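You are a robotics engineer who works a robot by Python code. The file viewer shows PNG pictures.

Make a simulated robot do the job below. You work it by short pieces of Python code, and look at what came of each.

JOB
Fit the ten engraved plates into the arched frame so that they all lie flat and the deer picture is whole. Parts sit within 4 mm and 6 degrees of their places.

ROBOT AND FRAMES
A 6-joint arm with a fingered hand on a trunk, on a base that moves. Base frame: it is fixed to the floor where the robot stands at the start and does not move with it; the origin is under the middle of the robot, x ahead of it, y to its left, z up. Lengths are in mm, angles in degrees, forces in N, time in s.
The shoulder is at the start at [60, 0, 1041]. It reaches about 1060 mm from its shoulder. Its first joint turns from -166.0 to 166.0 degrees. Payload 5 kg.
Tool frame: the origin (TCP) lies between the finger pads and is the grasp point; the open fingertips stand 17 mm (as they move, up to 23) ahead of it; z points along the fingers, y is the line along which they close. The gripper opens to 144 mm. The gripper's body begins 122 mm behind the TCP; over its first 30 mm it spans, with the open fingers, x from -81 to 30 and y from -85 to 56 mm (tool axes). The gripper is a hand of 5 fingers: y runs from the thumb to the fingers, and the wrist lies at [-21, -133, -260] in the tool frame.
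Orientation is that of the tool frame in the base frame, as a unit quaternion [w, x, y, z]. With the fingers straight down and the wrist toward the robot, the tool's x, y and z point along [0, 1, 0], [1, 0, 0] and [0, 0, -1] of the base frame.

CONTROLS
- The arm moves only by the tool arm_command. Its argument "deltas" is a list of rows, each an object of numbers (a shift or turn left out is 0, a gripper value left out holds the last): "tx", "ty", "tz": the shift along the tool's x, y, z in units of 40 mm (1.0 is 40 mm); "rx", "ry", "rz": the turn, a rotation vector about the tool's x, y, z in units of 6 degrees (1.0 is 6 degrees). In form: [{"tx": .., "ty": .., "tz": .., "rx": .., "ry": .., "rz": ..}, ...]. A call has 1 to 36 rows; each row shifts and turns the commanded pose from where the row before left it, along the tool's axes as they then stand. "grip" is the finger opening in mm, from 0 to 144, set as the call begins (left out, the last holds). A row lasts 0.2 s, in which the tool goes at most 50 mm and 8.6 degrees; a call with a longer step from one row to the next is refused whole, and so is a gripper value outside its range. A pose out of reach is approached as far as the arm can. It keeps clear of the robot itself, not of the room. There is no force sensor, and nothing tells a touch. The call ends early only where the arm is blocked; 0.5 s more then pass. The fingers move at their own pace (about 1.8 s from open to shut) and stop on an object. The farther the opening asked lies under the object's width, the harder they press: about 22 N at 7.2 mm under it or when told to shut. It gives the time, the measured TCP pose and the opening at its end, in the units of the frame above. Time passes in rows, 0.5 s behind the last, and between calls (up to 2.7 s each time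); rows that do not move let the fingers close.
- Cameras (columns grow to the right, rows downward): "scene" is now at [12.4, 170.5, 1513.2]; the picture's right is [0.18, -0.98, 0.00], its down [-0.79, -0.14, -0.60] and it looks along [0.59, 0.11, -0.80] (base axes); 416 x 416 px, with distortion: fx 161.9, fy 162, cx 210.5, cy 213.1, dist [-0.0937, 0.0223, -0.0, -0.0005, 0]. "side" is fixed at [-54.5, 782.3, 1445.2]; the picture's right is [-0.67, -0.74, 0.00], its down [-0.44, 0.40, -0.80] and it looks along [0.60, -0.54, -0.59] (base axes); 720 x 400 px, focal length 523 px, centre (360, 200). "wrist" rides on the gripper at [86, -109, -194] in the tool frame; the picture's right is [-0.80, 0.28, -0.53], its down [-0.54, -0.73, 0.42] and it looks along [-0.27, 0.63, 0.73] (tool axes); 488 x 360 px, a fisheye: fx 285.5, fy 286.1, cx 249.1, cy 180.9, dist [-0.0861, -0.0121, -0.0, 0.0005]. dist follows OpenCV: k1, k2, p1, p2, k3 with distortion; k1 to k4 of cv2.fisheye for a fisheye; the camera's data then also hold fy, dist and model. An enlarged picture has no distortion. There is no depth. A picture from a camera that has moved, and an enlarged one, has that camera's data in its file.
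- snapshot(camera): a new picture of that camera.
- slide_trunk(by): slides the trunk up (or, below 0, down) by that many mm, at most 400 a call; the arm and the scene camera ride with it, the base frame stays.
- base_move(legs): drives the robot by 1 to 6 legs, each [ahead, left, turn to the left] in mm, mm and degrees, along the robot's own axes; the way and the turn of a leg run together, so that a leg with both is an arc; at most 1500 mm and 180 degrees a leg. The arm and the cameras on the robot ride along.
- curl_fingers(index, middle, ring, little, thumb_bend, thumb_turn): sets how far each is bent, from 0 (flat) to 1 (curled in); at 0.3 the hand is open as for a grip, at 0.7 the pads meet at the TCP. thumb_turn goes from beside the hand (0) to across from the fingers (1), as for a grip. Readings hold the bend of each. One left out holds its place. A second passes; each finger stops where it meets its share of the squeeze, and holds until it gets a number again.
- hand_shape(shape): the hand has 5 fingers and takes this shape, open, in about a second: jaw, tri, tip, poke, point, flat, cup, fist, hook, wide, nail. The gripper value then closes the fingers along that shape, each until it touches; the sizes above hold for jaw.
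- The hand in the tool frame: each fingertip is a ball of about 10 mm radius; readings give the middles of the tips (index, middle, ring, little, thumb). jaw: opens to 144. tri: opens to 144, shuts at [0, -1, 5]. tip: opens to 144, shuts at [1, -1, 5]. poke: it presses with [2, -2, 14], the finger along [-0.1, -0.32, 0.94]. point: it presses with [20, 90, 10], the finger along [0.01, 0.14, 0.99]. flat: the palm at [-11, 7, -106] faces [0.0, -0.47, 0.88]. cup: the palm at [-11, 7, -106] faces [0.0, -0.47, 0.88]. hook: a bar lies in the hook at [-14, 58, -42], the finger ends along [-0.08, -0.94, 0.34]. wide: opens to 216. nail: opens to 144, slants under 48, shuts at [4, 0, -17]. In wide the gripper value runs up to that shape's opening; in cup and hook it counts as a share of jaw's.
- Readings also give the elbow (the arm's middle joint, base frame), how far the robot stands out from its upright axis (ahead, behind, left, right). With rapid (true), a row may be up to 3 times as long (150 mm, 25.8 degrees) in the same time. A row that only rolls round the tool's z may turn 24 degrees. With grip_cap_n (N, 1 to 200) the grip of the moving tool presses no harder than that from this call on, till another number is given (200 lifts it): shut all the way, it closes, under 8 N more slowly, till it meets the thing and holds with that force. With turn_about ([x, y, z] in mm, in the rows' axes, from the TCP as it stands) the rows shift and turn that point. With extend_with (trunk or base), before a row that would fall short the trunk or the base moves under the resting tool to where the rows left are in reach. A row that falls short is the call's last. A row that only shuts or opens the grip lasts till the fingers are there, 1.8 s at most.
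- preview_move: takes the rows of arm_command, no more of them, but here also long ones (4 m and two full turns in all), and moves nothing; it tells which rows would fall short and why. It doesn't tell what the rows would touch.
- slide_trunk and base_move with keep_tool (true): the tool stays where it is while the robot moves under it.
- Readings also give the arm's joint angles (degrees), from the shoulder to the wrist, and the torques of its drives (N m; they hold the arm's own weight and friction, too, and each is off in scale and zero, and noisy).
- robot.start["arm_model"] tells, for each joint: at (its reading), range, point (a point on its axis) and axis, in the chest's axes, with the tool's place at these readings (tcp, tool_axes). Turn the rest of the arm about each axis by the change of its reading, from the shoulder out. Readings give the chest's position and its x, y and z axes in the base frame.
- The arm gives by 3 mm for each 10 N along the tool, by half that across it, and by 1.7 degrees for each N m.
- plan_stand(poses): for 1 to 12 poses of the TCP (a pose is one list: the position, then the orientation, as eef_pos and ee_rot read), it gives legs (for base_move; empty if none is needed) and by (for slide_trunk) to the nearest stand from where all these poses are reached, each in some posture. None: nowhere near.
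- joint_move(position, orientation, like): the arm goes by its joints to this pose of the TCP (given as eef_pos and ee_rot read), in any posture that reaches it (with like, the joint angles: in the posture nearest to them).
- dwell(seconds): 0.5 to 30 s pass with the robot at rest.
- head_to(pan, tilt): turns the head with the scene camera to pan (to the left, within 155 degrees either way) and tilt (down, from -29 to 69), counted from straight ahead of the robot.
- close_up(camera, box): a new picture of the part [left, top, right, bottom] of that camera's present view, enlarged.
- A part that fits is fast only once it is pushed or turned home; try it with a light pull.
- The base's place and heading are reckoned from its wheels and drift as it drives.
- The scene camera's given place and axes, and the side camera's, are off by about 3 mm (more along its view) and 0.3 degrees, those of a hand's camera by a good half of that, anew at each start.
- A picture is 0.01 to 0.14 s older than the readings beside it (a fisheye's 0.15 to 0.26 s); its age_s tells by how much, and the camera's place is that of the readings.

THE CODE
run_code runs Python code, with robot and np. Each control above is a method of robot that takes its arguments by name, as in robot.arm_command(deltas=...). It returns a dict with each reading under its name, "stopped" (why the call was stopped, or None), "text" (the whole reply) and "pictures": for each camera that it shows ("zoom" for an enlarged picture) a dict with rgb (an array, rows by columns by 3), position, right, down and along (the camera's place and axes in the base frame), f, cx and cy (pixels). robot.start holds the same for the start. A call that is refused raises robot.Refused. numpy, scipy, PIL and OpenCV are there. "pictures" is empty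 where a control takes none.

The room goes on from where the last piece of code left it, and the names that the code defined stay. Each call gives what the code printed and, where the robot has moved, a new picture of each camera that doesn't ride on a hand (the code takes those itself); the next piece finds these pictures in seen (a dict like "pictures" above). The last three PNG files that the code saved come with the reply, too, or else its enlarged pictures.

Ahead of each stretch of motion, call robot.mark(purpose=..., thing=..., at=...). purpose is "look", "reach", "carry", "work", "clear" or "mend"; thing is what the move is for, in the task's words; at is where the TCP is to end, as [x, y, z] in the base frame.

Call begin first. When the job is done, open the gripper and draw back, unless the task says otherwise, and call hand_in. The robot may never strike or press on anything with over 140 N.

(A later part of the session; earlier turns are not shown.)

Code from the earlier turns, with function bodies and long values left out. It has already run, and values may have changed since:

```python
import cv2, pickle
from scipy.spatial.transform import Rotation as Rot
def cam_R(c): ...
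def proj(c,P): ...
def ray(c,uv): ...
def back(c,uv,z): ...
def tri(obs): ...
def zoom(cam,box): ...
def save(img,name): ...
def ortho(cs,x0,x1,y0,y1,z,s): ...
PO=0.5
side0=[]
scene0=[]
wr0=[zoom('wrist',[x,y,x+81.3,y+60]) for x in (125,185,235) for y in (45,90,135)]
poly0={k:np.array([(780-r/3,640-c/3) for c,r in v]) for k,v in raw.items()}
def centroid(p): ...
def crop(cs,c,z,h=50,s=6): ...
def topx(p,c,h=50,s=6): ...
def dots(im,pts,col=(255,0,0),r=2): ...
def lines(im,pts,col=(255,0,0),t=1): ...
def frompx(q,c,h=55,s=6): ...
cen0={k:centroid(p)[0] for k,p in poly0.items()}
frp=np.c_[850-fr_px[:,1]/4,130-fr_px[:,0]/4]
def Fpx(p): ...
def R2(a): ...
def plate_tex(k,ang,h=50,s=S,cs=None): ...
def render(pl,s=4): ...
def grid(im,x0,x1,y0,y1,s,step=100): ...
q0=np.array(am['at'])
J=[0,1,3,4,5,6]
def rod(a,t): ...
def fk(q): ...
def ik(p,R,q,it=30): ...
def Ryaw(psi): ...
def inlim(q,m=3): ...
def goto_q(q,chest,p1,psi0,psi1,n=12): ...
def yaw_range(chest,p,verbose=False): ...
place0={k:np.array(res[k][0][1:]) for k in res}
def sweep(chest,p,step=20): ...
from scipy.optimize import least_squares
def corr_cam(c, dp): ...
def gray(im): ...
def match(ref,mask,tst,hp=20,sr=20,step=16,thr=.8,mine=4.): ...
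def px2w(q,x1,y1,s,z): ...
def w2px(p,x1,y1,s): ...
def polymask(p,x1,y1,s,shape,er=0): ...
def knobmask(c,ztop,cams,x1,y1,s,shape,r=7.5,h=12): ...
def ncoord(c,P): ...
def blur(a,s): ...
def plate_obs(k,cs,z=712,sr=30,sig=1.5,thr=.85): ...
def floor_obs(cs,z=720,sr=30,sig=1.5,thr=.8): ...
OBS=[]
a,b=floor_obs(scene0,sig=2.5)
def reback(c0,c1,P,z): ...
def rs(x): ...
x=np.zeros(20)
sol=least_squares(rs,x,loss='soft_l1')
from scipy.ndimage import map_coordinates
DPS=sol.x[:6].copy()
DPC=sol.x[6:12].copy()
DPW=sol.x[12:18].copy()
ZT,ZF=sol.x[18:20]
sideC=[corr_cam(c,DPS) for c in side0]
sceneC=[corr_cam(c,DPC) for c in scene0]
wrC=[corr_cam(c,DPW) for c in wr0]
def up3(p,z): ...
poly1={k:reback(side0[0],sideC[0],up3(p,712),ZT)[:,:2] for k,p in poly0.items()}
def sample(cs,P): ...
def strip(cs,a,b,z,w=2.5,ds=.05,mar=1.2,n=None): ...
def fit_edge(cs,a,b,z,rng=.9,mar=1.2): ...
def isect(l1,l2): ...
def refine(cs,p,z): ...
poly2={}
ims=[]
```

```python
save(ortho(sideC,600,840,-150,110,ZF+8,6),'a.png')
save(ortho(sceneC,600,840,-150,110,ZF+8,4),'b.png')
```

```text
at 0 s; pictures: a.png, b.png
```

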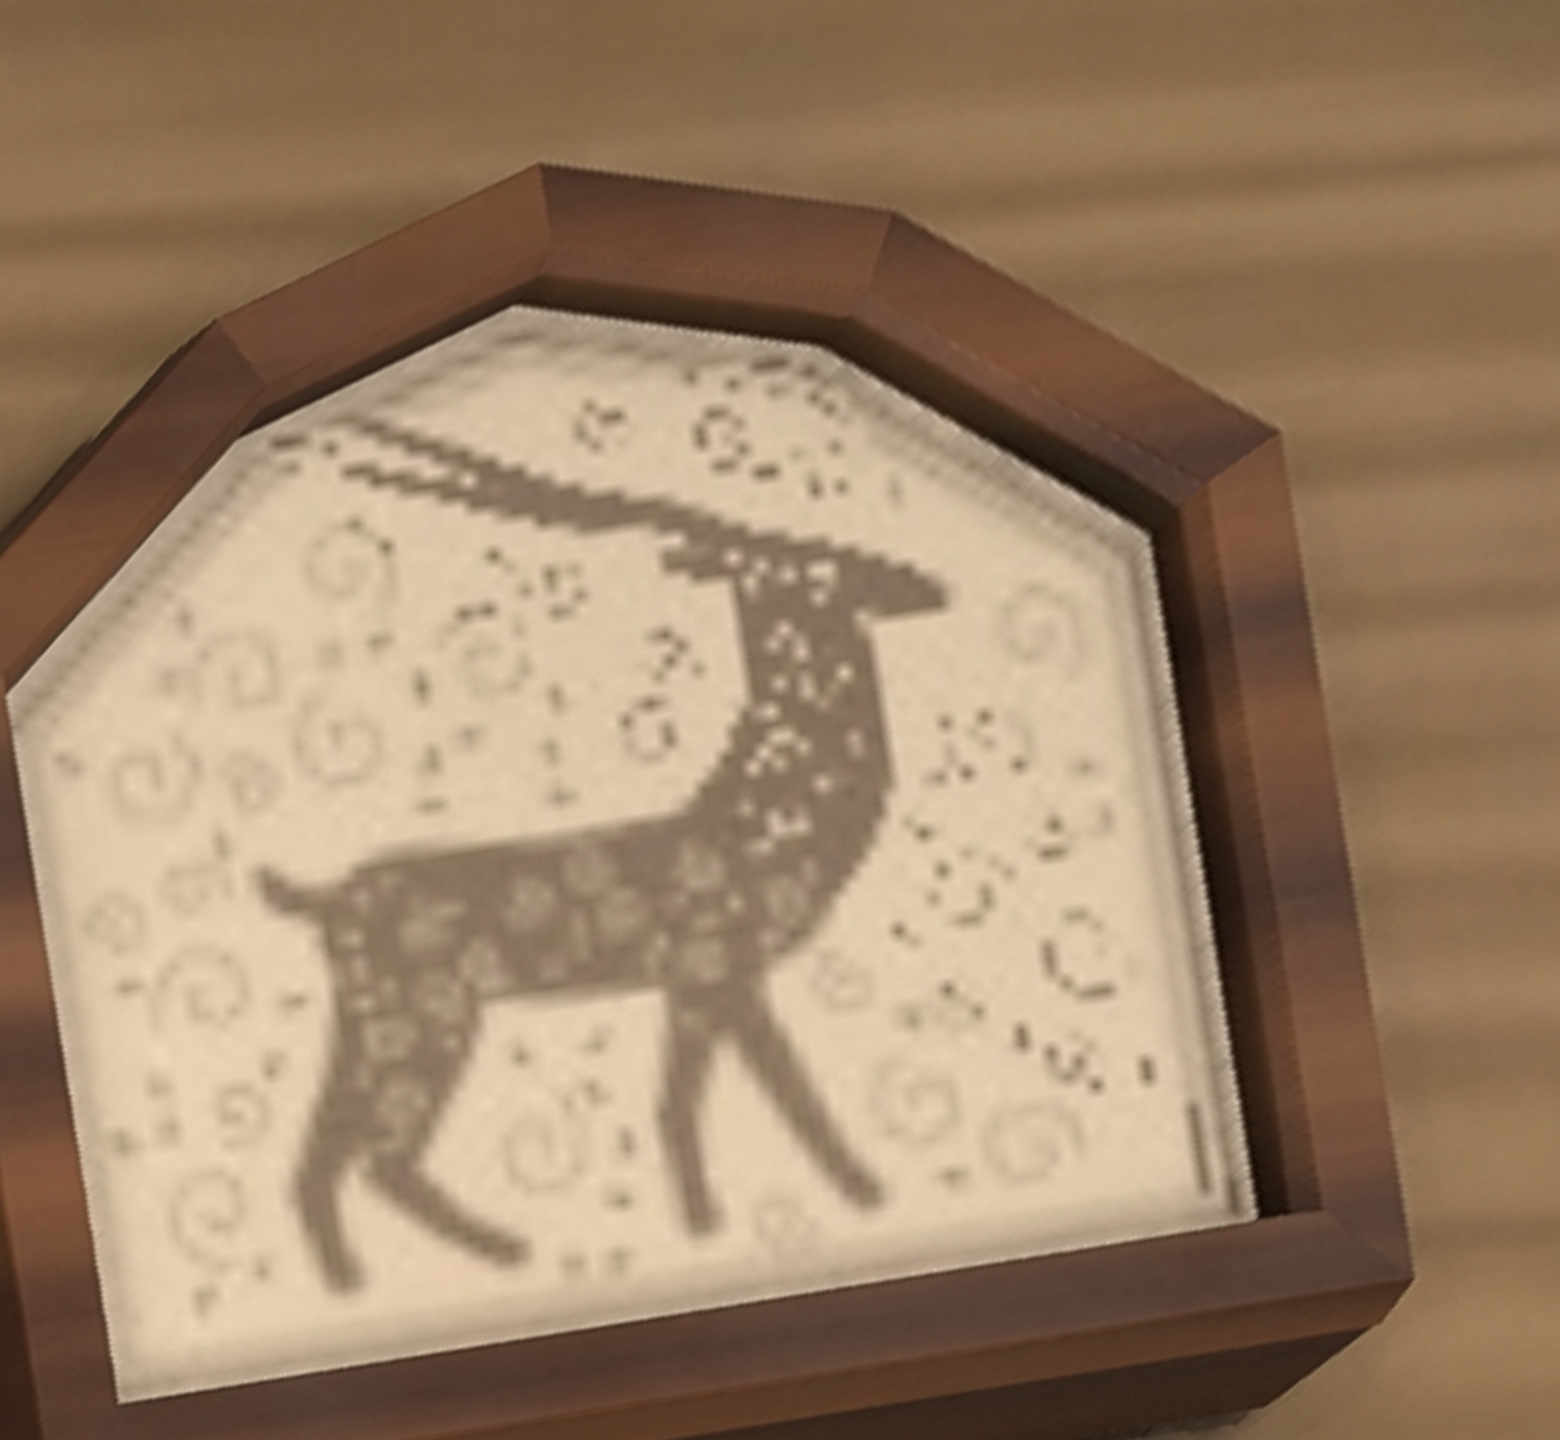

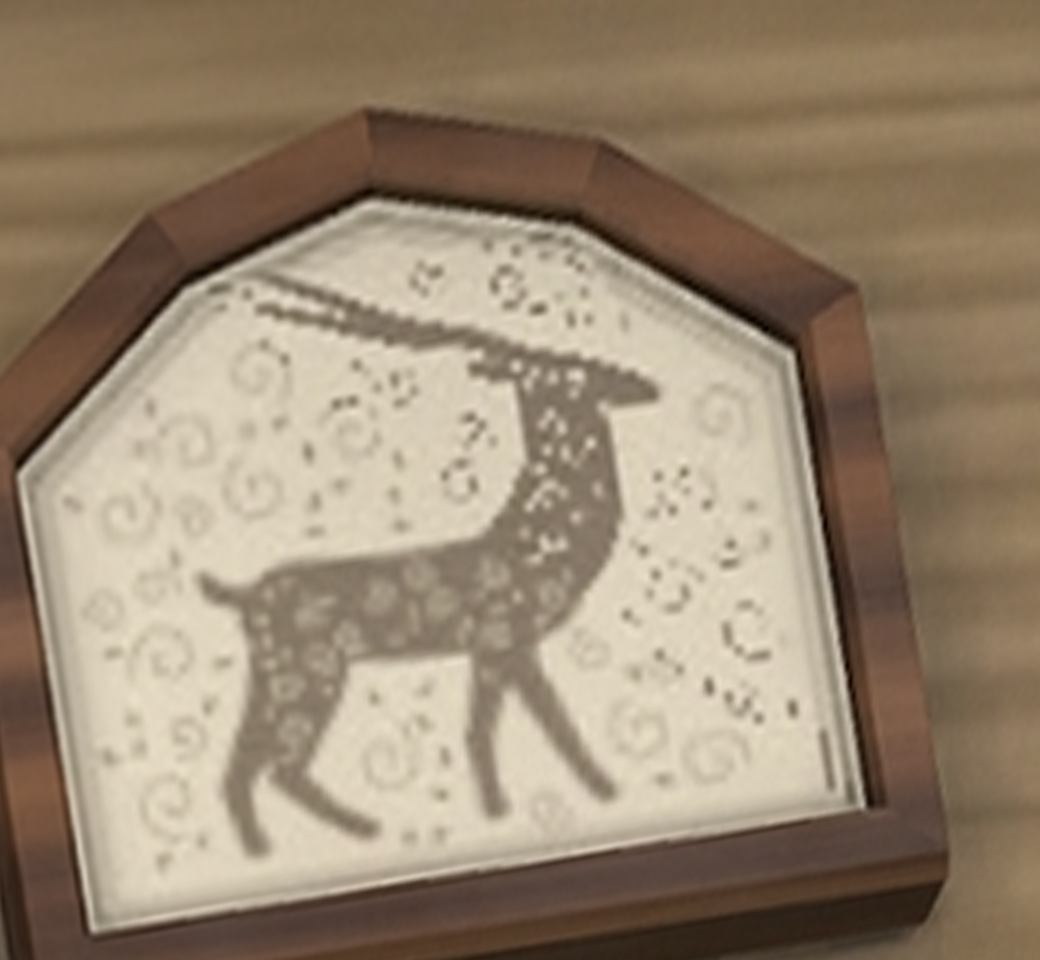

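```python
fr1=reback(side0[0],sideC[0],up3(frp,720),ZF)[:,:2]
def show_profile(cs,a,b,z,w=14):
    im,u,v,t,nn,L=strip(cs,a,b,z,w=w,ds=.25,mar=8)
    return v,im.mean(1)
# floor edges
fl={}
for i in range(7):
    for nm,cs in (('side',sideC),('scene',sceneC)):
        a,b=fr1[i],fr1[(i+1)%7]
        for it in range(4):
            im,u,v,t,nn,L=strip(cs,a,b,ZF,w=6,ds=.05,mar=8)
            g=cv2.GaussianBlur(im.mean(2).astype(np.float32),(0,0),sigmaX=4,sigmaY=2)
            d=np.abs(np.gradient(g,axis=0));e=v[np.argmax(d,0)]
            pf=np.polyfit(u,e,1);ok=np.abs(e-np.polyval(pf,u))<.6;pf=np.polyfit(u[ok],e[ok],1)
            a,b=a+nn*pf[1],b+nn*np.polyval(pf,L)
        fl[i,nm]=(a,b);t=b-a
        print(i,nm,(a-fr1[i])@nn,(b-fr1[(i+1)%7])@nn,np.degrees(np.arctan2(t[1],t[0])).round(2),nn)
a,b=fl[1,'side'];v,pr=show_profile(sideC,a,b,ZF,30)
print(np.c_[v,pr.mean(1)][110:].round(1).tolist())
```

```text
0 side -3.897815959480441 -4.161367449139782 -80.86 [-0.99 -0.16]
0 scene -3.9961077872660797 -3.9920878177356838 -80.93 [-0.99 -0.16]
1 side 0.04423595385540562 -0.3626406381908619 9.02 [ 0.16 -0.99]
1 scene 0.009034586283281907 -0.42249362083815184 9.03 [ 0.16 -0.99]
2 side -0.16294211568105688 -0.632803017964028 60.45 [ 0.87 -0.49]
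2 scene -0.26845134341322335 -0.7891825548756816 60.5 [ 0.87 -0.49]
3 side -0.18806981559269323 -0.1631959990838641 82.4 [ 0.99 -0.13]
3 scene -0.29448631584331403 -0.31500602746405654 82.45 [ 0.99 -0.13]
4 side 0.07651841790859792 -0.12089311692164327 115.83 [0.9  0.44]
4 scene -0.05192876321133802 -0.13932087110843883 115.71 [0.9  0.43]
5 side -0.5796926558511043 -0.35161949259713365 137.92 [0.67 0.74]
5 scene -0.564047057773074 -0.29473557379204673 137.89 [0.67 0.74]
6 side -3.3849194958255233 -3.321346944188588 -170.93 [-0.16  0.99]
6 scene 0.8510897634035971 0.8867848176507251 -170.91 [-0.16  0.99]
[[-2.5, 138.3], [-2.2, 142.3], [-2.0, 146.2], [-1.8, 150.3], [-1.5, 154.6], [-1.2, 159.4], [-1.0, 164.4], [-0.8, 165.7], [-0.5, 156.2], [-0.2, 131.8], [0.0, 97.3], [0.2, 62.4], [0.5, 37.0], [0.8, 23.3], [1.0, 19.2], [1.2, 20.9], [1.5, 24.7], [1.8, 27.6], [2.0, 29.0], [2.2, 29.5], [2.5, 30.0], [2.8, 30.5], [3.0, 31.1], [3.2, 31.7], [3.5, 32.2], [3.8, 32.8], [4.0, 33.3], [4.2, 33.9], [4.5, 34.9], [4.8, 36.0], [5.0, 37.4], [5.2, 39.0], [5.5, 41.5], [5.8, 45.2], [6.0, 50.0], [6.2, 54.9], [6.5, 58.8], [6.8, 61.1], [7.0, 61.9], [7.2, 61.9], [7.5, 61.8], [7.8, 61.9], [8.0, 62.0], [8.2, 62.2], [8.5, 62.4], [8.8, 62.6], [9.0, 62.6], [9.2, 62.6], [9.5, 63.0], [9.8, 63.5], [10.0, 63.8], [10.2, 63.8], [10.5, 64.3], [10.8, 66.9], [11.0, 71.9], [11.2, 77.7], [11.5, 82.0], [11.8, 83.9], [12.0, 84.0], [12.2, 83.4], [12.5, 82.8], [12.8, 82.5], [13.0, 82.3], [13.2, 82.3], [13.5, 82.2], [13.8, 82.2], [14.0, 82.1], [14.2, 82.0], [14.5, 82.0], [14.8, 82.0], [15.0, 82.0], [15.2, 82.0], [15.5, 82.1], [15.8, 82.1], [16.0, 82.1], [16.2, 82.1], [16.5, 82.1], [16.8, 82.1], [17.0, 82.1], [17.2, 82.1], [17.5, 82.1], [17.8, 82.0], [18.0, 81.9], [18.2, 81.8], [18.5, 81.8], [18.8, 81.8], [19.0, 81.8], [19.2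, 81.8], [19.5, 81.8], [19.8, 81.8], [20.0, 81.8], [20.2, 81.8], [20.5, 81.8], [20.8, 81.8], [21.0, 81.8], [21.2, 81.8], [21.5, 81.8], [21.8, 81.9], [22.0, 82.0], [22.2, 82.0], [22.5, 82.1], [22.8, 82.0], [23.0, 81.5], [23.2, 80.8], [23.5, 79.6], [23.8, 78.6], [24.0, 79.4], [24.2, 84.0], [24.5, 92.5], [24.8, 102.3], [25.0, 109.6], [25.2, 112.6], [25.5, 112.3], [25.8, 110.9], [26.0, 109.7], [26.2, 109.0], [26.5, 108.7], [26.8, 108.7], [27.0, 108.7], [27.2, 108.8], [27.5, 108.9], [27.8, 108.9], [28.0, 109.0], [28.2, 109.1], [28.5, 109.2], [28.8, 109.3], [29.0, 109.4], [29.2, 109.4], [29.5, 109.5], [29.8, 109.6], [30.0, 109.7]]
at 0 s; pictures: none, as the robot has not moved
```

```python
def offs(l,d):
    t=l[1]-l[0];t=t/np.linalg.norm(t);n=np.array([t[1],-t[0]]);return (l[0]+n*d,l[1]+n*d)
WL=[offs(fl[0,'side'],3.0)]+[fl[i,'side'] for i in range(1,6)]+[fl[6,'scene']]
FR=np.array([isect(WL[i-1],WL[i]) for i in range(7)]);print(FR,np.linalg.norm(FR-np.roll(FR,-1,0),axis=1))
cen={k:centroid(poly2[k])[0] for k in poly2}
LP={k:poly2[k]-cen[k] for k in poly2}
def world(k,pl): return LP[k]@R2(pl[0]).T+np.array(pl[1:3])
def edges(p,cw):
    out=[]
    for i in range(len(p)):
        a,b=p[i],p[(i+1)%len(p)];t=(b-a)/np.linalg.norm(b-a);n=np.array([t[1],-t[0]])
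        if n@(a-p.mean(0))<0:n=-n
        out.append((a,b,n))
    return out
pl={k:place0[k].copy() for k in place0};pl[0]=np.array([104.,667,-87])
pairs=[];wp=[]
for k in pl:
    for i,(a,b,n) in enumerate(edges(world(k,pl[k]),1)):
        found=False
        for m in pl:
            if m==k: continue
            for j,(c,d,n2) in enumerate(edges(world(m,pl[m]),1)):
                if n@n2<-.96 and np.linalg.norm((a+b-c-d)/2)<6:
                    found=True
                    if k<m:pairs.append((k,i,m,j))
        for j,(c,d,n2) in enumerate(edges(FR,1)):
            if n@n2>.97 and abs(((a+b)/2-c)@n2)<5: wp.append((k,i,j));found=True
        if not found: print('unmatched',k,i,np.linalg.norm(a-b))
def gaps(pl,FR):
    E={k:edges(world(k,pl[k]),1) for k in pl};FE=edges(FR,1);g=[];w=[];L=[]
    for k,i,m,j in pairs:
        a,b,n=E[k][i];c,d,n2=E[m][j];g.append([(d-a)@(n-n2)/2,(c-b)@(n-n2)/2]);L.append(np.linalg.norm(a-b))
    for k,i,j in wp:
        a,b,n=E[k][i];c,d,n2=FE[j];w.append([(c-a)@n2,(c-b)@n2])
    return np.array(g),np.array(w)
def rl(x):
    p={k:x[3*k:3*k+3] for k in range(10)};g,w=gaps(p,FR)
    w=w+x[32]*np.array([j==0 for _,_,j in wp])[:,None]
    return np.r_[(g-x[30]).ravel(),(w-x[31]).ravel(),x[32]*.3]
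s2=least_squares(rl,np.r_[np.concatenate([pl[k] for k in range(10)]),1,1,0],loss='soft_l1',f_scale=.2)
pl={k:s2.x[3*k:3*k+3] for k in range(10)};print(s2.x[30:],s2.fun.std())
g,w=gaps(pl,FR)
for p_,a in zip(pairs,g):print(p_,a)
for p_,a in zip(wp,w):print(p_,a)
for k in pl:print(k,cen[k],pl[k])
```

```text
[[ 609.74   86.14]
 [ 641.31 -109.96]
 [ 760.09  -91.11]
 [ 791.61  -35.51]
 [ 798.48   15.94]
 [ 775.84   62.69]
 [ 728.78  105.18]] [198.63 120.27  63.92  51.9   51.94  63.41 120.55]
unmatched 0 2 49.47447863321126
[ 1.09  0.88 -1.01] 0.09777480187347935
(0, 0, 6, 4) [1.1  1.08]
(0, 1, 9, 4) [1.14 1.13]
(1, 0, 8, 5) [1.15 1.13]
(1, 1, 6, 1) [1.18 1.  ]
(1, 3, 4, 4) [0.96 1.23]
(2, 0, 6, 3) [0.98 1.11]
(2, 1, 8, 3) [0.94 1.33]
(2, 2, 7, 5) [1.11 0.99]
(2, 3, 9, 0) [1.17 1.02]
(3, 0, 7, 0) [0.99 1.14]
(3, 1, 8, 1) [1.16 1.08]
(3, 2, 5, 0) [1.14 0.99]
(4, 2, 5, 2) [0.99 1.21]
(4, 3, 8, 6) [1.12 0.91]
(5, 1, 8, 0) [1.1  1.13]
(6, 2, 8, 4) [1.22 0.93]
(7, 4, 9, 1) [1.12 1.09]
(7, 6, 8, 2) [1.18 0.88]
(0, 3, 0) [1.93 1.95]
(1, 2, 0) [1.96 1.93]
(3, 3, 5) [0.82 0.92]
(3, 4, 4) [0.95 0.88]
(4, 0, 0) [1.8  1.92]
(4, 1, 6) [0.87 0.83]
(5, 3, 6) [0.89 0.85]
(5, 4, 5) [0.9  0.93]
(6, 0, 0) [1.84 1.87]
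(7, 1, 4) [0.7  1.11]
(7, 2, 3) [0.82 0.91]
(7, 3, 2) [0.74 0.9 ]
(9, 2, 2) [0.93 0.92]
(9, 3, 1) [0.94 0.8 ]
0 [664.24 561.91] [104.52 663.79 -81.49]
1 [669.62 477.84] [ 52.39 647.05  13.91]
2 [680.17 389.1 ] [-164.92  721.51  -35.28]
3 [685.73 290.87] [-67.18 756.88  40.91]
4 [567.46 521.25] [-120.34  645.03   65.37]
5 [564.66 427.07] [ -7.04 707.35  74.61]
6 [538.92 336.59] [174.02 663.26 -33.25]
7 [583.04 266.29] [ 93.53 769.09 -18.54]
8 [466.95 489.14] [ 98.65 702.58  17.24]
9 [499.77 203.8 ] [ 98.75 726.5  -77.01]
at 0 s; pictures: none, as the robot has not moved
```

```python
def q2R(q): return Rot.from_quat([q[1],q[2],q[3],q[0]]).as_matrix()
def yaw_of(R): return np.degrees(np.arctan2(R[1,1],R[0,1]))
LOG=[]
def note(r,show=True):
    global last
    last=r;LOG.append(r)
    if show:
        R=q2R(r['ee_rot'])
        print('t',r['time'],'stop',r['stopped'],'pos',r['eef_pos'],'yaw %.2f'%yaw_of(R),'zaxis',np.degrees(R[:2,2]),'w',r['width'],'q',r['joint angles'],'chest',r['chest position'],r['robot x, y, heading'])
    return r
def rows_of(p0,R0,poses):
    rows=[]
    for p,R in poses:
        t=R0.T@(p-p0)/40;r=np.degrees(Rot.from_matrix(R0.T@R).as_rotvec())/6
        rows.append(dict(tx=float(t[0]),ty=float(t[1]),tz=float(t[2]),rx=float(r[0]),ry=float(r[1]),rz=float(r[2])));p0,R0=p,R
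    return rows
def ease(n):
    t=np.arange(1,n+1)/n
    v=np.minimum(1,np.minimum(np.arange(n)+.7,n-np.arange(n)-.3)/2.5);return np.cumsum(v)/v.sum()
def line(p0,R0,p1,R1,step=40,astep=8.,nmin=1):
    rv=Rot.from_matrix(R0.T@R1).as_rotvec();d=np.linalg.norm(p1-p0);a=np.degrees(np.linalg.norm(rv));n=nmin
    while True:
        s=ease(n);m=np.diff(np.r_[0,s]).max()
        if m*d<=step and m*a<=astep:break
        n+=1
    return [(p0+(p1-p0)*t,R0@Rot.from_rotvec(rv*t).as_matrix()) for t in s]
def run(poses,**kw):
    global pc,Rc
    rows=rows_of(pc,Rc,poses)
    r=robot.arm_command(deltas=rows,**kw);pc,Rc=poses[-1][0].copy(),poses[-1][1].copy()
    note(r);print('   cmd',pc,'err',np.array(r['eef_pos'])-pc,np.degrees(Rot.from_matrix(q2R(r['ee_rot'])@Rc.T).as_rotvec()))
    return r
robot.mark(purpose='reach',thing='plate with the tail',at=[565,427,800])
r=note(robot.base_move(legs=[[30,200,0]]));print(r['text'])
r=note(robot.hand_shape(shape='tip'));print(r['text'])
pc=np.array(r['eef_pos']);Rc=q2R(r['ee_rot'])
ps=line(pc,Rc,np.array([565,427,1020.]),Ryaw(30))
print(robot.preview_move(deltas=rows_of(pc,Rc,ps))['text'])
```

```text
t 1.6 stop None pos [167.2, 543.7, 1025.9] yaw 0.00 zaxis [ 0.   -0.16] w 143.6 q [-99.8, -17.7, 0.0, 127.7, -65.9, 95.6, 80.9] chest [29.7, 200.1, 1040.5] [31.0, 200.4, -0.1]
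time: 1.6
eef_pos: [167.2, 543.7, 1025.9]
ee_rot: [0.001, 0.707, 0.707, -0.001]
width: 143.6
shape: jaw
bend: [0.3, 0.3, 0.3, 0.3, 0.3, 0.97]
fingertips: [[8.9, 81.6, 4.3], [-16.1, 81.6, 6.5], [-39.0, 82.9, 0.6], [-60.5, 79.7, -25.9], [-0.1, -82.4, 2.8]]
joint angles: [-99.8, -17.7, 0.0, 127.7, -65.9, 95.6, 80.9]
joint torques: [-0.23, -8.02, 0.11, -14.86, -2.37, -0.41, 0.24]
elbow: [103.9, 128.7, 1389.9]
trunk travel left (down, up): [-450.0, 140.0]
robot x, y, heading: [31.0, 200.4, -0.1]
stands out: [319.0, 319.0, 451.0, 319.0]
chest position: [29.7, 200.1, 1040.5]
chest axes: [[1.0, 0.0009, 0.0005], [-0.0009, 1.0, -0.0004], [-0.0005, 0.0004, 1.0]]
head pan, tilt: [10.2, 53.0]
t 2.5 stop None pos [167.7, 546.4, 1025.3] yaw 0.00 zaxis [ 0.   -0.16] w 136.0 q [-99.8, -17.5, 0.0, 127.6, -66.0, 95.7, 80.9] chest [30.5, 199.7, 1041.4] [31.2, 200.7, -0.1]
time: 2.5
eef_pos: [167.7, 546.4, 1025.3]
ee_rot: [0.001, 0.707, 0.707, -0.001]
width: 136.0
shape: tip
bend: [0.31, 0.91, 0.92, 0.93, 0.31, 0.97]
fingertips: [[0.6, 81.3, 4.2], [-12.3, -5.2, -61.9], [-36.3, -11.0, -72.0], [-51.6, -12.9, -80.2], [-0.1, -82.4, 2.8]]
joint angles: [-99.8, -17.5, 0.0, 127.6, -66.0, 95.7, 80.9]
joint torques: [0.19, -9.28, 0.36, -14.48, -2.22, -0.32, 0.15]
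elbow: [100.0, 132.4, 1387.4]
trunk travel left (down, up): [-450.0, 140.0]
robot x, y, heading: [31.2, 200.7, -0.1]
stands out: [319.0, 319.0, 452.0, 319.0]
chest position: [30.5, 199.7, 1041.4]
chest axes: [[1.0, 0.001, 0.0004], [-0.001, 1.0, -0.001], [-0.0004, 0.001, 1.0]]
head pan, tilt: [10.2, 53.0]
every row is in reach
fingertips at the last pose, as now bent (base frame): [[634.0, 467.0, 1016.0], [566.0, 412.0, 1084.0], [573.0, 390.0, 1094.0], [580.0, 374.0, 1105.0], [493.0, 384.0, 1017.0]]
at 3 s; pictures: scene, side
```

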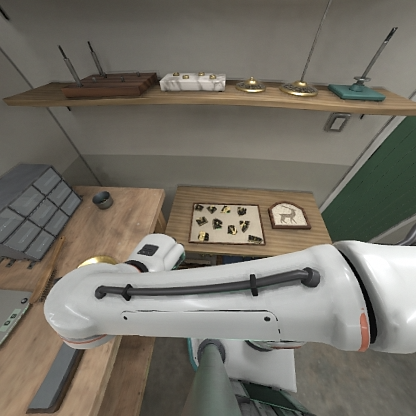

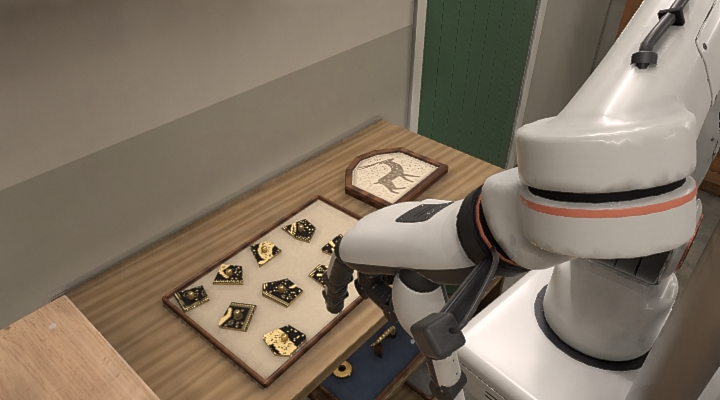

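```python
s1=robot.start['pictures']['scene'];s2_=seen['scene']
for a,b in [((358.5,103),(409,113)),((201,74),(251,79)),((247,76),(299,82)),((115,80),(161,79))]:
    print(tri([(s1,a),(s2_,b)]))
scene1=[zoom('scene',[x,185,x+69,254]) for x in (185,220,255)]
wr1=[zoom('wrist',[x,y,x+81,y+81]) for x in (170,230,290) for y in (60,120)]
print(wr1[0]['f'])
save(robot.snapshot(camera='wrist')['pictures']['wrist']['rgb'],'a.png')
```

```text
(array([ 899.64, -339.18, 1280.91]), array([6.92, 6.92]))
(array([ 806.03,  351.47, 1362.48]), array([0.79, 0.79]))
(array([ 834.34,  168.14, 1359.53]), array([0.24, 0.24]))
(array([ 677.32,  655.46, 1371.54]), array([4.97, 4.97]))
1454.2
at 6 s; pictures: a.png
```

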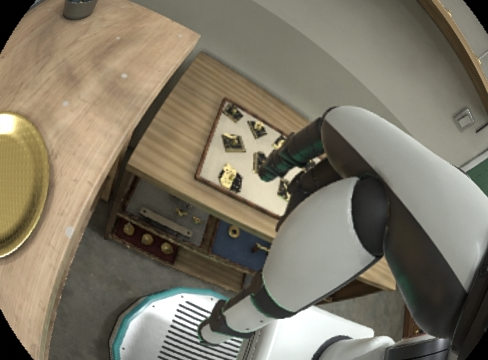

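```python
pc=np.array([167.5,546.5,1025.3]);Rc=Rot.from_euler('z',-0.06,degrees=True).as_matrix()@Ryaw(0)
r=run(line(pc,Rc,np.array([565,427,1020.]),Ryaw(30)),grip=26)
print(r['fingertips'],r['pictures'].keys())
def wtiles(n=None):
    return [zoom('wrist',[x,y,x+100,y+100]) for x in (60,140,220,300) for y in (10,90,170)]
wr2=wtiles();w2=robot.snapshot(camera='wrist')['pictures']['wrist']
r=note(robot.slide_trunk(by=-220));pc=pc+np.array([0,0,-220.])
w3=robot.snapshot(camera='wrist')['pictures']['wrist']
save(np.hstack([w2['rgb'],w3['rgb']]),'a.png')
```

```text
t 10.9 stop None pos [565.1, 425.1, 1018.7] yaw 30.25 zaxis [0. 0.] w 27.0 q [-20.7, -6.3, 0.0, 118.3, 1.4, 36.8, -26.3] chest [30.4, 200.0, 1040.1] [31.2, 200.6, -0.1]
   cmd [ 565.  427. 1020.] err [ 0.1 -1.9 -1.3] [0.   0.   0.25]
[[1.6, 22.3, 6.3], [-11.5, -6.4, -67.1], [-35.4, -9.9, -77.9], [-49.9, -12.0, -86.7], [-0.5, -24.2, 4.3]] dict_keys([])
t 14.2 stop None pos [564.5, 426.6, 800.5] yaw 30.25 zaxis [ 0.26 -0.01] w 27.0 q [-20.9, -6.3, 0.0, 118.4, 1.3, 36.5, -25.9] chest [30.8, 199.6, 822.5] [31.2, 200.6, -0.1]
at 14 s; pictures: scene, side, a.png
```

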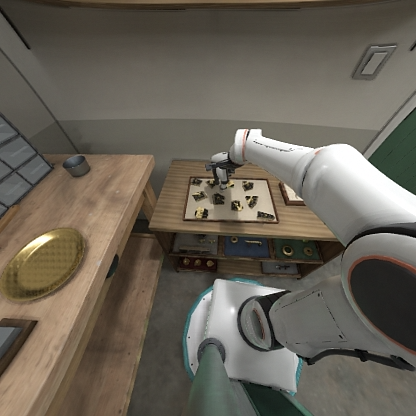

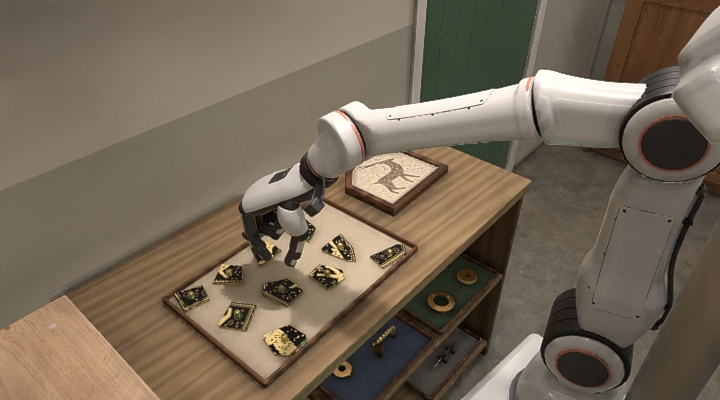

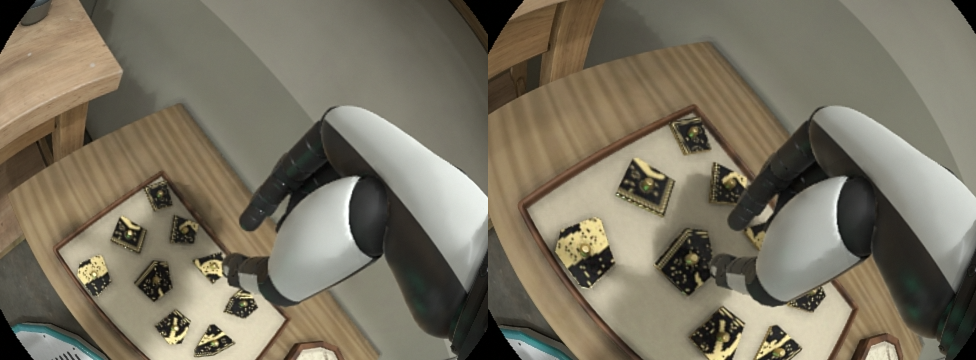

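```python
wr3=[zoom('wrist',[x,y,x+90,y+90]) for x in (50,125,200,275) for y in (105,180,255)]
def zat(cam,P,half,base=None):
    c=base if base is not None else seen[cam]
    u=proj(c,np.array(P,float));h,w=c['rgb'].shape[:2]
    hx=half;hy=half*(h/w if cam!='wrist' else 1)
    x=np.clip(u[0]-hx,0,w-2*hx);y=np.clip(u[1]-hy,0,h-2*hy)
    return zoom(cam,[x,y,x+2*hx,y+2*hy])
zs=zat('side',pc,60);zw=zoom('wrist',[200,195,290,285]);zc=zat('scene',pc,34.7)
def tipsW(r,p=None,R=None):
    p=np.array(r['eef_pos']) if p is None else p;R=q2R(r['ee_rot']) if R is None else R
    return p+np.array(r['fingertips'])[[0,4]]@R.T
def drawball(im,c,P,rad,col=(255,0,0)):
    d=P-np.array(c['position']);D=np.linalg.norm(d);d/=D;a=np.cross(d,[0,0,1.]);a/=np.linalg.norm(a);b=np.cross(d,a)
    t=np.linspace(0,2*np.pi,48,endpoint=False);Q=P+rad*(np.cos(t)[:,None]*a+np.sin(t)[:,None]*b)
    dots(im,proj(c,Q)-.5,col,1)
def gam(im,g=.55): return np.ascontiguousarray((255*(np.asarray(im)/255.)**g).astype(np.uint8))
print(last['fingertips'],last['eef_pos'],zw['position'],zw['along'])
for nm,z in (('a',zs),('b',zw),('c',zc)):
    im=gam(z['rgb'])
    for T in tipsW(last): drawball(im,z,T,10)
    save(cv2.resize(im,None,fx=2,fy=2,interpolation=cv2.INTER_CUBIC),nm+'.png')
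```

```text
[[1.6, 22.3, 6.3], [-11.5, -6.4, -67.1], [-35.4, -9.9, -77.9], [-49.9, -12.0, -86.7], [-0.5, -24.2, 4.3]] [564.5, 426.6, 800.5] [427.2 444.7 993.4] [ 0.68  0.09 -0.73]
at 14 s; pictures: a.png, b.png, c.png
```

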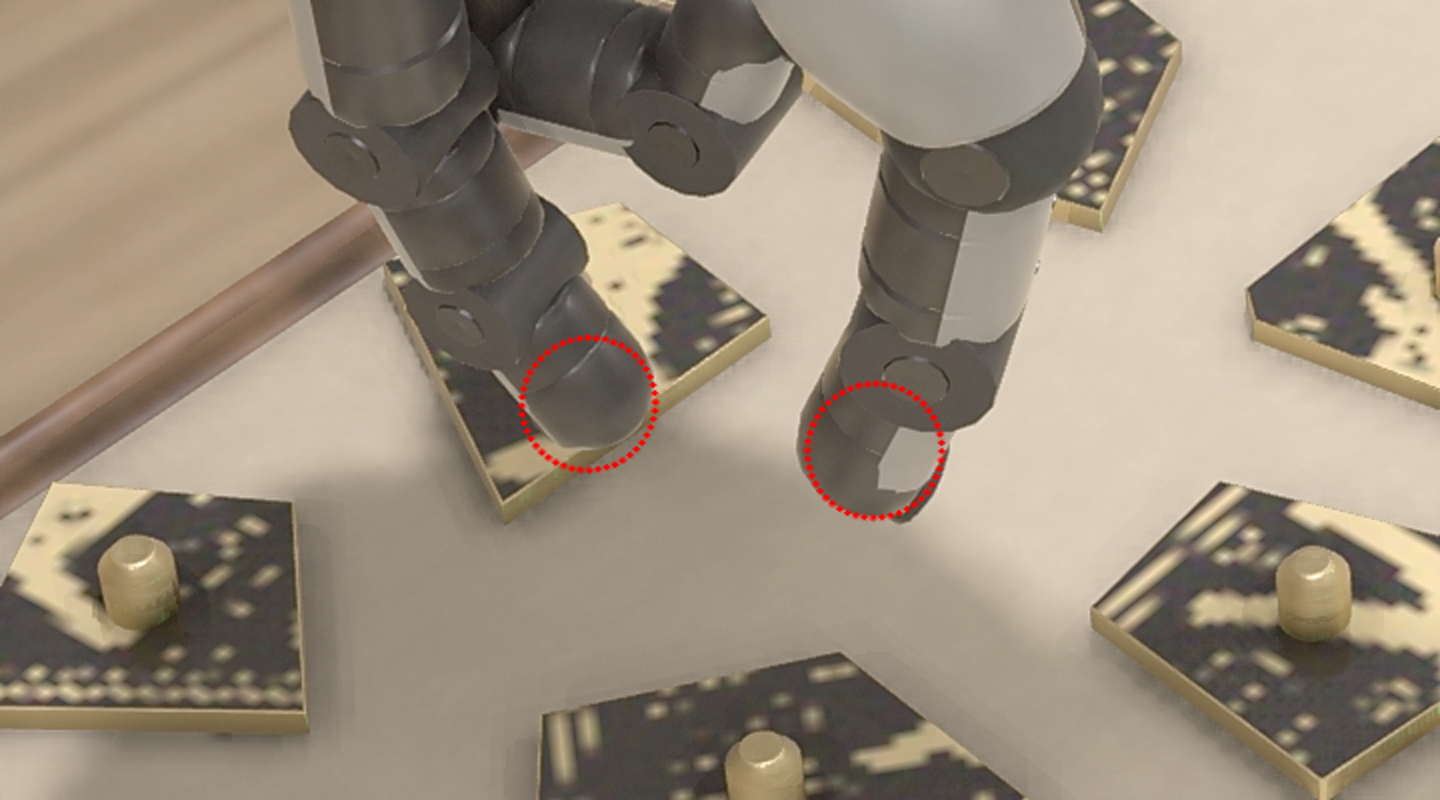

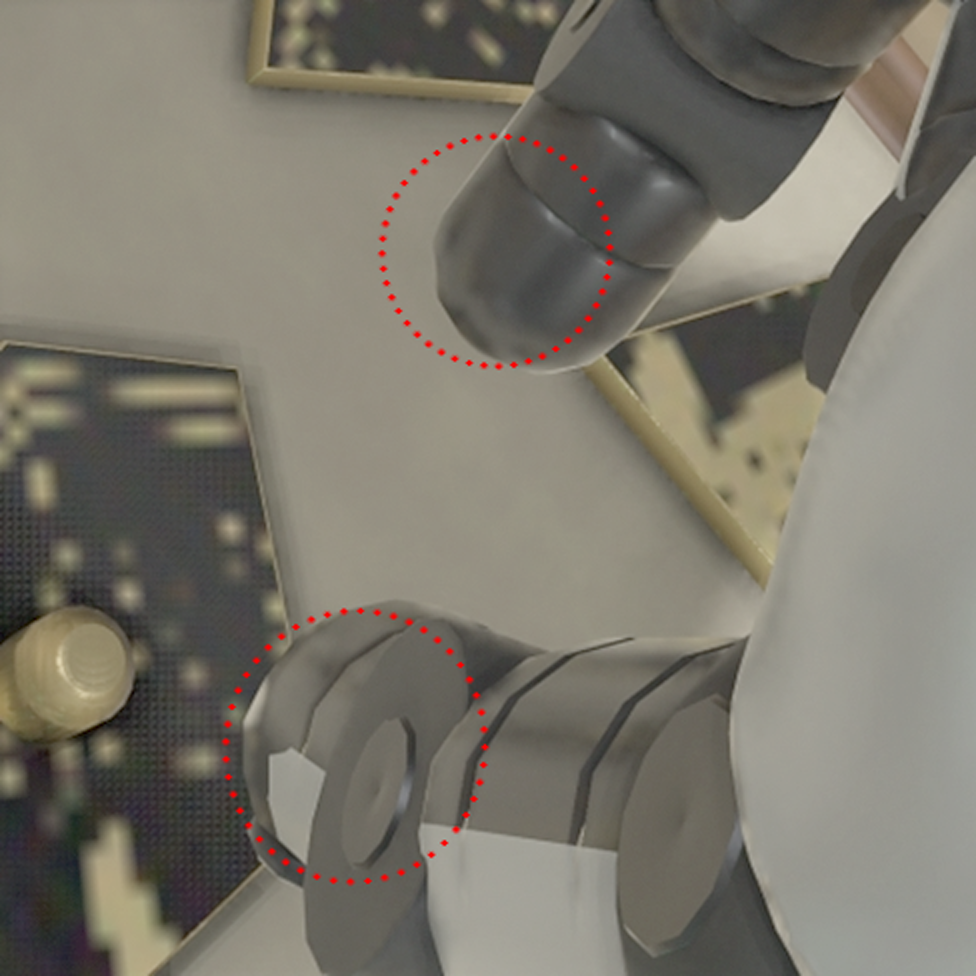

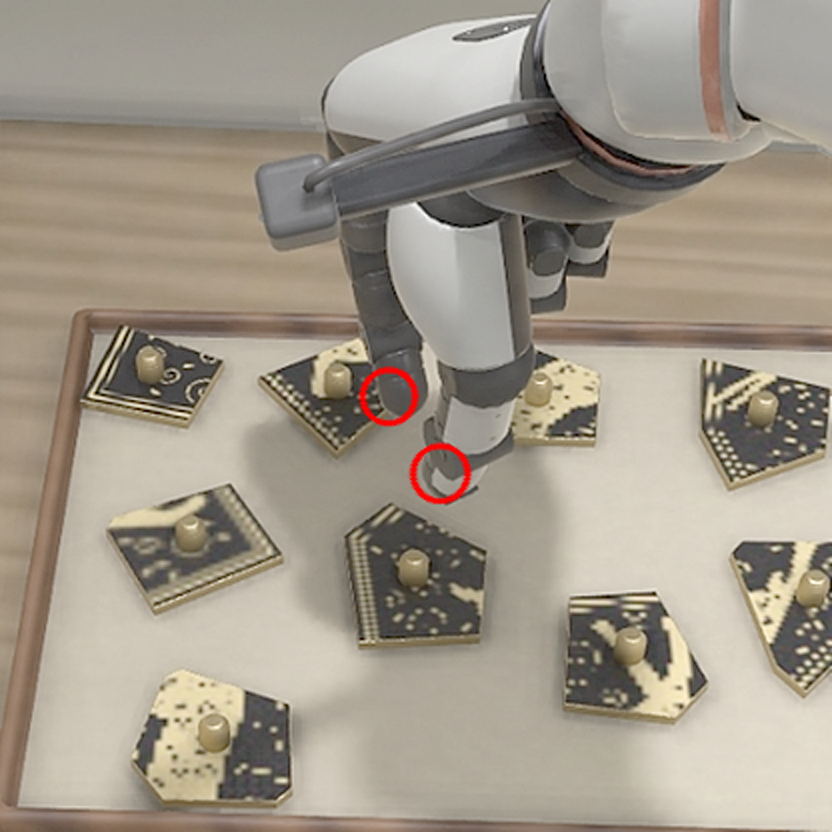

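```python
scene3=[zat('scene',P_,34.7) for P_ in ([600,480,714],[600,280,714])]
def camRm(c): return Rot.from_matrix(cam_R(c).T).as_matrix()
def to_cam(c,P):
    d=(P-np.array(c['position']))@camRm(c);return d/np.linalg.norm(d,axis=1)[:,None]
def hit(p,R,d,z):
    d=d@R.T;return p+d*((z-p[2])/d[:,2])[:,None]
def setpose(cs,p,R):
    out=[]
    for c in cs:
        d=dict(c);d['position']=p;d['right'],d['down'],d['along']=R.T;out.append(d)
    return out
def pobs(k,cs,sr=40,sig=1.5,thr=.85,tol=8):
    c=cen[k];h=55;s=4;z=ZT
    A=blur(gray(ortho(sideC,c[0]-h,c[0]+h,c[1]-h,c[1]+h,z,s)),sig);B=blur(gray(ortho(cs,c[0]-h,c[0]+h,c[1]-h,c[1]+h,z,s)),sig)
    m=polymask(poly2[k],c[0]+h,c[1]+h,s,A.shape,.8)*(1-knobmask(c,z,[sideC[0]['position'],cs[0]['position']],c[0]+h,c[1]+h,s,A.shape))
    M=match(A,m,B,hp=24,sr=sr,step=20,thr=thr)
    if len(M)>3:
        d=M[:,2:4]-M[:,:2];M=M[np.linalg.norm(d-np.median(d,0),axis=1)<tol]
    return px2w(M[:,:2],c[0]+h,c[1]+h,s,z),px2w(M[:,2:4],c[0]+h,c[1]+h,s,z)
VIEWS=[]
for nm,kind,moved,cs in (('scene0','scene',0,scene0),('wr0','wrist',0,wr0),('scene1','scene',1,scene1),('wr1','wrist',1,wr1),('wr2','wrist',1,wr2),('wr3','wrist',1,wr3),('scene3','scene',1,scene3)):
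    cc=[corr_cam(c,DPC if kind=='scene' else DPW) for c in cs];A=[];B=[];Z=[]
    for k in range(10):
        a,b=pobs(k,cc,sig=2 if kind=='scene' else 1.5)
        if len(a)>8:
            A.append(to_cam(sideC[0],a));B.append(to_cam(cc[0],b));Z+=[0]*len(a);print(nm,k,len(a),np.median(b-a,0)[:2],end=' | ')
    if nm in('scene0','scene1'):
        a,b=floor_obs(cc,sig=2.5,sr=40);A.append(to_cam(side0[0],a));B.append(to_cam(cc[0],b));Z+=[1]*len(a);print('floor',len(a))
    print()
    VIEWS.append(dict(nm=nm,kind=kind,moved=moved,p=np.array(cs[0]['position']),R=camRm(cs[0]),A=np.vstack(A),B=np.vstack(B),Z=np.array(Z)))
HE_p=np.array([86,-109,-194.])
def rv(v): return Rot.from_rotvec(np.radians(v)).as_matrix()
def view_pose(v,x,i):
    p,R=v['p'],v['R'];n=x[23+6*i:29+6*i]
    dp=x[6:12] if v['kind']=='scene' else x[12:18]
    p=p+R@dp[3:];R=R@rv(dp[:3])
    p=p+n[3:];R=rv(n[:3])@R
    if v['moved']:
        Rb=rv([0,0,x[22]]);o=np.array([30,200,0.]);p=Rb@(p-o)+o+np.array([x[20],x[21],0]);R=Rb@R
    return p,R
Ps0,Rs0=np.array(side0[0]['position']),camRm(side0[0])
def rba(x):
    ps,Rs=Ps0+Rs0@x[3:6],Rs0@rv(x[:3]);r=[]
    for i,v in enumerate(VIEWS):
        z=x[18:20][v['Z']];p,R=view_pose(v,x,i)
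        r.append((hit(ps,Rs,v['A'],z)-hit(p,R,v['B'],z))[:,:2].ravel()/.25)
    sg=np.array([.2,.2,.2,2,2,3.5]);pr=[x[0:6]/sg,x[6:12]/sg,x[12:18]/(sg*.6),x[20:23]/np.array([8,8,.5])]
    for i,v in enumerate(VIEWS): pr.append(x[23+6*i:29+6*i]/(np.array([.15,.15,.15,1,1,1]) if v['kind']=='wrist' else np.array([.05,.05,.05,.8,.8,.8])))
    return np.concatenate(r+pr)
x=np.r_[DPS,DPC,DPW,ZT,ZF,np.zeros(3+6*len(VIEWS))]
sb=least_squares(rba,x,loss='soft_l1');X=sb.x;sd_=np.sqrt(np.diag(np.linalg.inv(sb.jac.T@sb.jac)))
print(X[:18].reshape(3,6),X[18:23],X[23:].reshape(-1,6),sep='\n');print(sd_[:23],np.median(np.abs(sb.fun))*.25)
```

```text
scene0 0 21 [0.1  0.05] | scene0 1 44 [-0.01 -0.03] | scene0 2 47 [0.   0.09] | scene0 3 55 [-0.09 -0.01] | scene0 4 30 [0.02 0.04] | scene0 5 76 [-0.01 -0.03] | scene0 6 49 [-0.01  0.  ] | scene0 7 71 [-0.07 -0.06] | scene0 8 63 [-0.02  0.01] | scene0 9 31 [0.01 0.09] | floor 267

wr0 0 20 [-0.06 -0.03] | wr0 1 41 [ 0.01 -0.05] | wr0 2 45 [-0.04  0.05] | wr0 3 59 [-0.09 -0.02] | wr0 4 35 [-0.05 -0.08] | wr0 5 77 [0.03 0.03] | wr0 6 49 [-0.01  0.04] | wr0 7 75 [-0.08 -0.09] | wr0 8 65 [-0.08 -0.01] | 
scene1 0 21 [0.86 0.62] | scene1 1 46 [0.75 0.67] | scene1 2 48 [0.46 0.59] | scene1 3 58 [0.26 0.57] | scene1 4 30 [0.96 0.77] | scene1 5 79 [0.82 0.79] | scene1 6 50 [0.51 0.69] | scene1 7 72 [0.36 0.66] | scene1 8 68 [1.02 0.88] | scene1 9 32 [0.26 0.63] | floor 267

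wr1 0 22 [-1.   0.4] | wr1 1 45 [-0.93  0.25] | wr1 2 18 [-1.01  0.2 ] | wr1 3 15 [-0.81 -0.05] | wr1 4 36 [-0.8  0.2] | wr1 5 35 [-0.72  0.06] | wr1 6 36 [-0.53 -0.2 ] | wr1 8 71 [-0.59  0.05] | 
wr2 0 23 [3.53 2.59] | wr2 1 47 [3.85 2.41] | wr2 2 36 [4.29 2.3 ] | wr2 4 36 [3.39 1.84] | wr2 5 64 [3.84 1.69] | wr2 8 59 [3.52 1.36] | 
wr3 0 21 [-0.35  0.63] | wr3 1 38 [-0.32  0.76] | wr3 3 30 [-0.34  1.48] | wr3 4 37 [0.14 0.61] | wr3 5 74 [0.28 0.74] | wr3 6 37 [0.48 0.81] | wr3 7 39 [0.25 1.2 ] | wr3 8 70 [0.51 0.52] | 
scene3 0 20 [-0.57  0.24] | scene3 1 33 [-0.62  0.35] | scene3 2 22 [-0.86  0.47] | scene3 3 54 [-1.06  0.48] | scene3 4 29 [-0.36  0.39] | scene3 5 78 [-0.53  0.49] | scene3 6 48 [-0.61  0.59] | scene3 7 71 [-0.91  0.61] | scene3 8 67 [-0.22  0.49] | scene3 9 32 [-0.83  0.77] | 
[[-0.23 -0.09  0.04  1.05 -2.92  2.07]
 [ 0.11 -0.36 -0.09  0.15  1.71 -3.77]
 [-0.03 -0.02  0.07 -1.08 -1.36  1.28]]
[714.28 720.33  -1.19  -0.42   0.06]
[[ 0.02  0.05 -0.01 -0.01  0.27  0.25]
 [ 0.04  0.08  0.11 -0.08  0.03  0.68]
 [ 0.02 -0.03  0.04 -0.39 -1.11 -0.95]
 [ 0.05 -0.11  0.01  1.3   0.25 -1.7 ]
 [-0.02  0.28 -0.25 -0.31 -0.13 -0.06]
 [-0.03 -0.13 -0.06 -0.17  0.42  0.14]
 [-0.04 -0.01 -0.01  0.12  0.36  0.4 ]]
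[0.02 0.09 0.06 1.35 1.66 2.19 0.04 0.07 0.09 1.42 1.62 2.3  0.09 0.08 0.09 1.35 1.49 1.9  2.28 2.27 0.91 0.98 0.06] 0.03918750233572155
at 14 s; pictures: 103_zoom.png, 104_zoom.png
```

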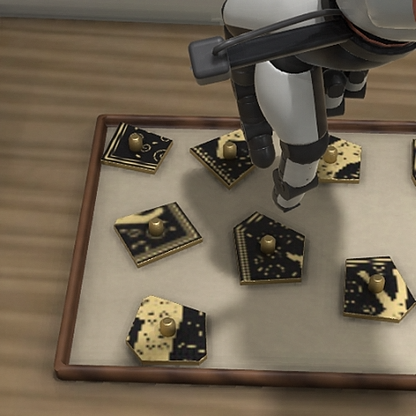

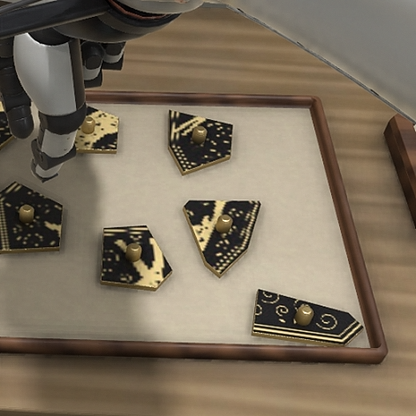

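```python
oldS=sideC[0];oZT,oZF=ZT,ZF
DPS,DPC,DPW=X[:6].copy(),X[6:12].copy(),X[12:18].copy();ZT,ZF=X[18],X[19]
sideC=[corr_cam(c,DPS) for c in side0];PS,RS=sideC[0]['position'],camRm(sideC[0])
poly2={k:reback(oldS,sideC[0],up3(p,oZT),ZT)[:,:2] for k,p in poly2.items()}
FR=reback(oldS,sideC[0],up3(FR,oZF),ZF)[:,:2]
cen={k:centroid(poly2[k])[0] for k in poly2};LP={k:poly2[k]-cen[k] for k in poly2}
WL=[(FR[i],FR[(i+1)%7]) for i in range(7)];WL[0]=offs(WL[0],-1.0);FR=np.array([isect(WL[i-1],WL[i]) for i in range(7)])
wp.append((0,2,1))
s2=least_squares(rl,np.r_[np.concatenate([pl[k] for k in range(10)]),1,1,0],loss='soft_l1',f_scale=.2)
pl={k:s2.x[3*k:3*k+3].copy() for k in range(10)};print(s2.x[30:],s2.fun.std(),FR)
# thickness from the lower near edges
th=[]
for k in (0,1,2,5,6,9):
    for a,b,n in edges(poly2[k],1):
        d=((a+b)/2-PS[:2]);sl=-(d@n)/(PS[2]-ZT)
        if sl>.6 and np.linalg.norm(a-b)>30:
            im,u,v,t,nn,L=strip(sideC,a,b,ZT,w=8,mar=8);pr=cv2.GaussianBlur(im.mean(1)[:,2].astype(np.float32)[:,None],(0,0),2)[:,0]
            v=v*(nn@n);g=np.abs(np.gradient(pr))*(v>2);th.append(v[np.argmax(g)]/sl*(1+5/731))
print('thickness',np.array(th))
# textures in object coordinates
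class Obj: pass
def grid3(h,s):
    n=int(2*h*s);Xs=h-(np.arange(n)+.5)/s
    return np.stack([np.repeat(Xs[:,None],n,1),np.repeat(Xs[None],n,0),np.zeros((n,n))],-1)
OB={}
for k in range(10):
    o=Obj();o.h=60;o.s=4;o.G=grid3(60,4);o.p=np.r_[cen[k],ZT];o.R=np.eye(3)
    o.rgb=sample(sideC,o.G+o.p);o.ref=blur(gray(o.rgb),1.5)
    o.mask=polymask(LP[k],60,60,4,o.ref.shape,.8)*(1-knobmask(np.zeros(2),ZT,[PS-np.r_[cen[k],0]],60,60,4,o.ref.shape))
    o.state='tray';OB[k]=o
o=Obj();o.h=120;o.s=4;o.G=grid3(120,4);o.p=np.array([700,0,ZF]);o.R=np.eye(3);o.rgb=sample(sideC,o.G+o.p);o.ref=blur(gray(o.rgb),2.)
o.mask=polymask(FR-o.p[:2],120,120,4,o.ref.shape,6);o.state='floor';OB['F']=o
def obs(k,cs,p=None,R=None,sr=24,thr=.85,tol=7,step=16):
    o=OB[k];p=o.p if p is None else p;R=o.R if R is None else R
    B=gray(sample(cs,o.G@R.T+p));cp=R.T@(np.array(cs[0]['position'])-p)
    if k=='F':
        m=o.mask.copy()
        for j in range(10):
            if OB[j].state in('placed','held'):
                for dz in (0,-5,):
                    Q=(up3(LP[j],dz)@OB[j].R.T+OB[j].p-p)@R
                    for c_ in (cp,):
                        Qh=c_+(Q-c_)*(c_[2]/(c_[2]-Q[:,2]))[:,None]
                        m=m*(1-cv2.dilate(polymask(Qh[:,:2],120,120,4,m.shape),np.ones((25,25))))
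        M=match(o.ref,m,blur(B,2.),hp=32,sr=sr,step=24,thr=thr,mine=.7)
    else:
        m=o.mask*(1-knobmask(np.zeros(2),0,[cp],60,60,4,B.shape))
        M=match(o.ref,m,blur(B,1.5),hp=22,sr=sr,step=step,thr=thr)
    if len(M)>3:
        d=M[:,2:4]-M[:,:2];D=np.linalg.norm(d[:,None]-d[None],axis=-1)<tol;M=M[D[np.argmax(D.sum(1))]]
    if len(M)<4: return np.zeros((0,3)),np.zeros((0,3))
    a=px2w(M[:,:2],o.h,o.h,o.s,0);b=px2w(M[:,2:4],o.h,o.h,o.s,0)@R.T+p
    return a,to_cam(cs[0],b)
def rres(cp,cR,d,Pw):
    Q=(Pw-cp)@cR;return ((Q[:,:2]/Q[:,2:]-d[:,:2]/d[:,2:])*Q[:,2:]).ravel()
# nominal hand-eye
HEs=[]
for r_,c in ((robot.start,w),(last,w3)):
    Rt=q2R(r_['ee_rot']);HEs.append((Rt.T@(np.array(c['position'])-r_['eef_pos']),Rt.T@camRm(c)));print(HEs[-1][0],Rot.from_matrix(HEs[-1][1]).as_rotvec()*57.3)
HEp=np.mean([h[0] for h in HEs],0);HER=Rot.from_matrix([h[1] for h in HEs]).mean().as_matrix()
HEp=HEp+HER@DPW[3:];HER=HER@rv(DPW[:3])
def tool_of(cp,cR): Rt=cR@HER.T;return cp-Rt@HEp,Rt
def cam_of(p,R): return p+R@HEp,R@HER
def reg(cs,keys,cp,cR,verbose=True):
    p0,R0=cp.copy(),cR.copy()
    for sr in (24,8):
        cc=setpose(cs,cp,cR);O={k:obs(k,cc,sr=sr) for k in keys};O={k:v for k,v in O.items() if len(v[0])}
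        def f(x):
            return np.concatenate([rres(p0+x[3:],rv(x[:3])@R0,d,a@OB[k].R.T+OB[k].p)/.15 for k,(a,d) in O.items()]+[x[:3]/.4,x[3:]/3])
        s=least_squares(f,np.zeros(6),loss='cauchy');cp,cR=p0+s.x[3:],rv(s.x[:3])@R0
    if verbose: print('reg',{k:len(v[0]) for k,v in O.items()},'res %.3f'%(np.median(np.abs(s.fun))*.15),s.x)
    return cp,cR
cp,cR=reg(wr3,[0,1,3,4,5,6,7,8],*cam_of(pc,Rc));tp,tR=tool_of(cp,cR)
print('tool',tp,tp-pc,np.degrees(Rot.from_matrix(tR@Rc.T).as_rotvec()))
cpC,cRC=view_pose(VIEWS[6],X,6)
for nm,z in (('a',setpose([zs],PS,RS)[0]),('b',setpose([zw],cp,cR)[0]),('c',setpose([zc],cpC,cRC)[0])):
    im=gam(z['rgb'])
    for T in tipsW(last,tp,tR): drawball(im,z,T,9.75)
    save(cv2.resize(im,None,fx=2,fy=2,interpolation=cv2.INTER_CUBIC),nm+'.png')
```

```text
[ 1.33  0.51 -0.17] 0.08849121867503798 [[ 610.29   87.91]
 [ 641.94 -108.1 ]
 [ 759.47  -89.1 ]
 [ 790.88  -33.43]
 [ 797.68   18.  ]
 [ 775.07   64.68]
 [ 728.09  107.05]]
thickness [5.25 5.26 5.32 5.49 5.57 5.33 5.5  5.43 5.56]
Traceback (most recent call last):
  File "code21", line 60, in <module>
    Rt=q2R(r_['ee_rot']);HEs.append((Rt.T@(np.array(c['position'])-r_['eef_pos']),Rt.T@camRm(c)));print(HEs[-1][0],Rot.from_matrix(HEs[-1][1]).as_rotvec()*57.3)
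                                                    ~^^^^^^^^^^^^
IndexError: only integers, slices (`:`), ellipsis (`...`), numpy.newaxis (`None`) and integer or boolean arrays are valid indices
at 14 s; pictures: none, as the robot has not moved
```

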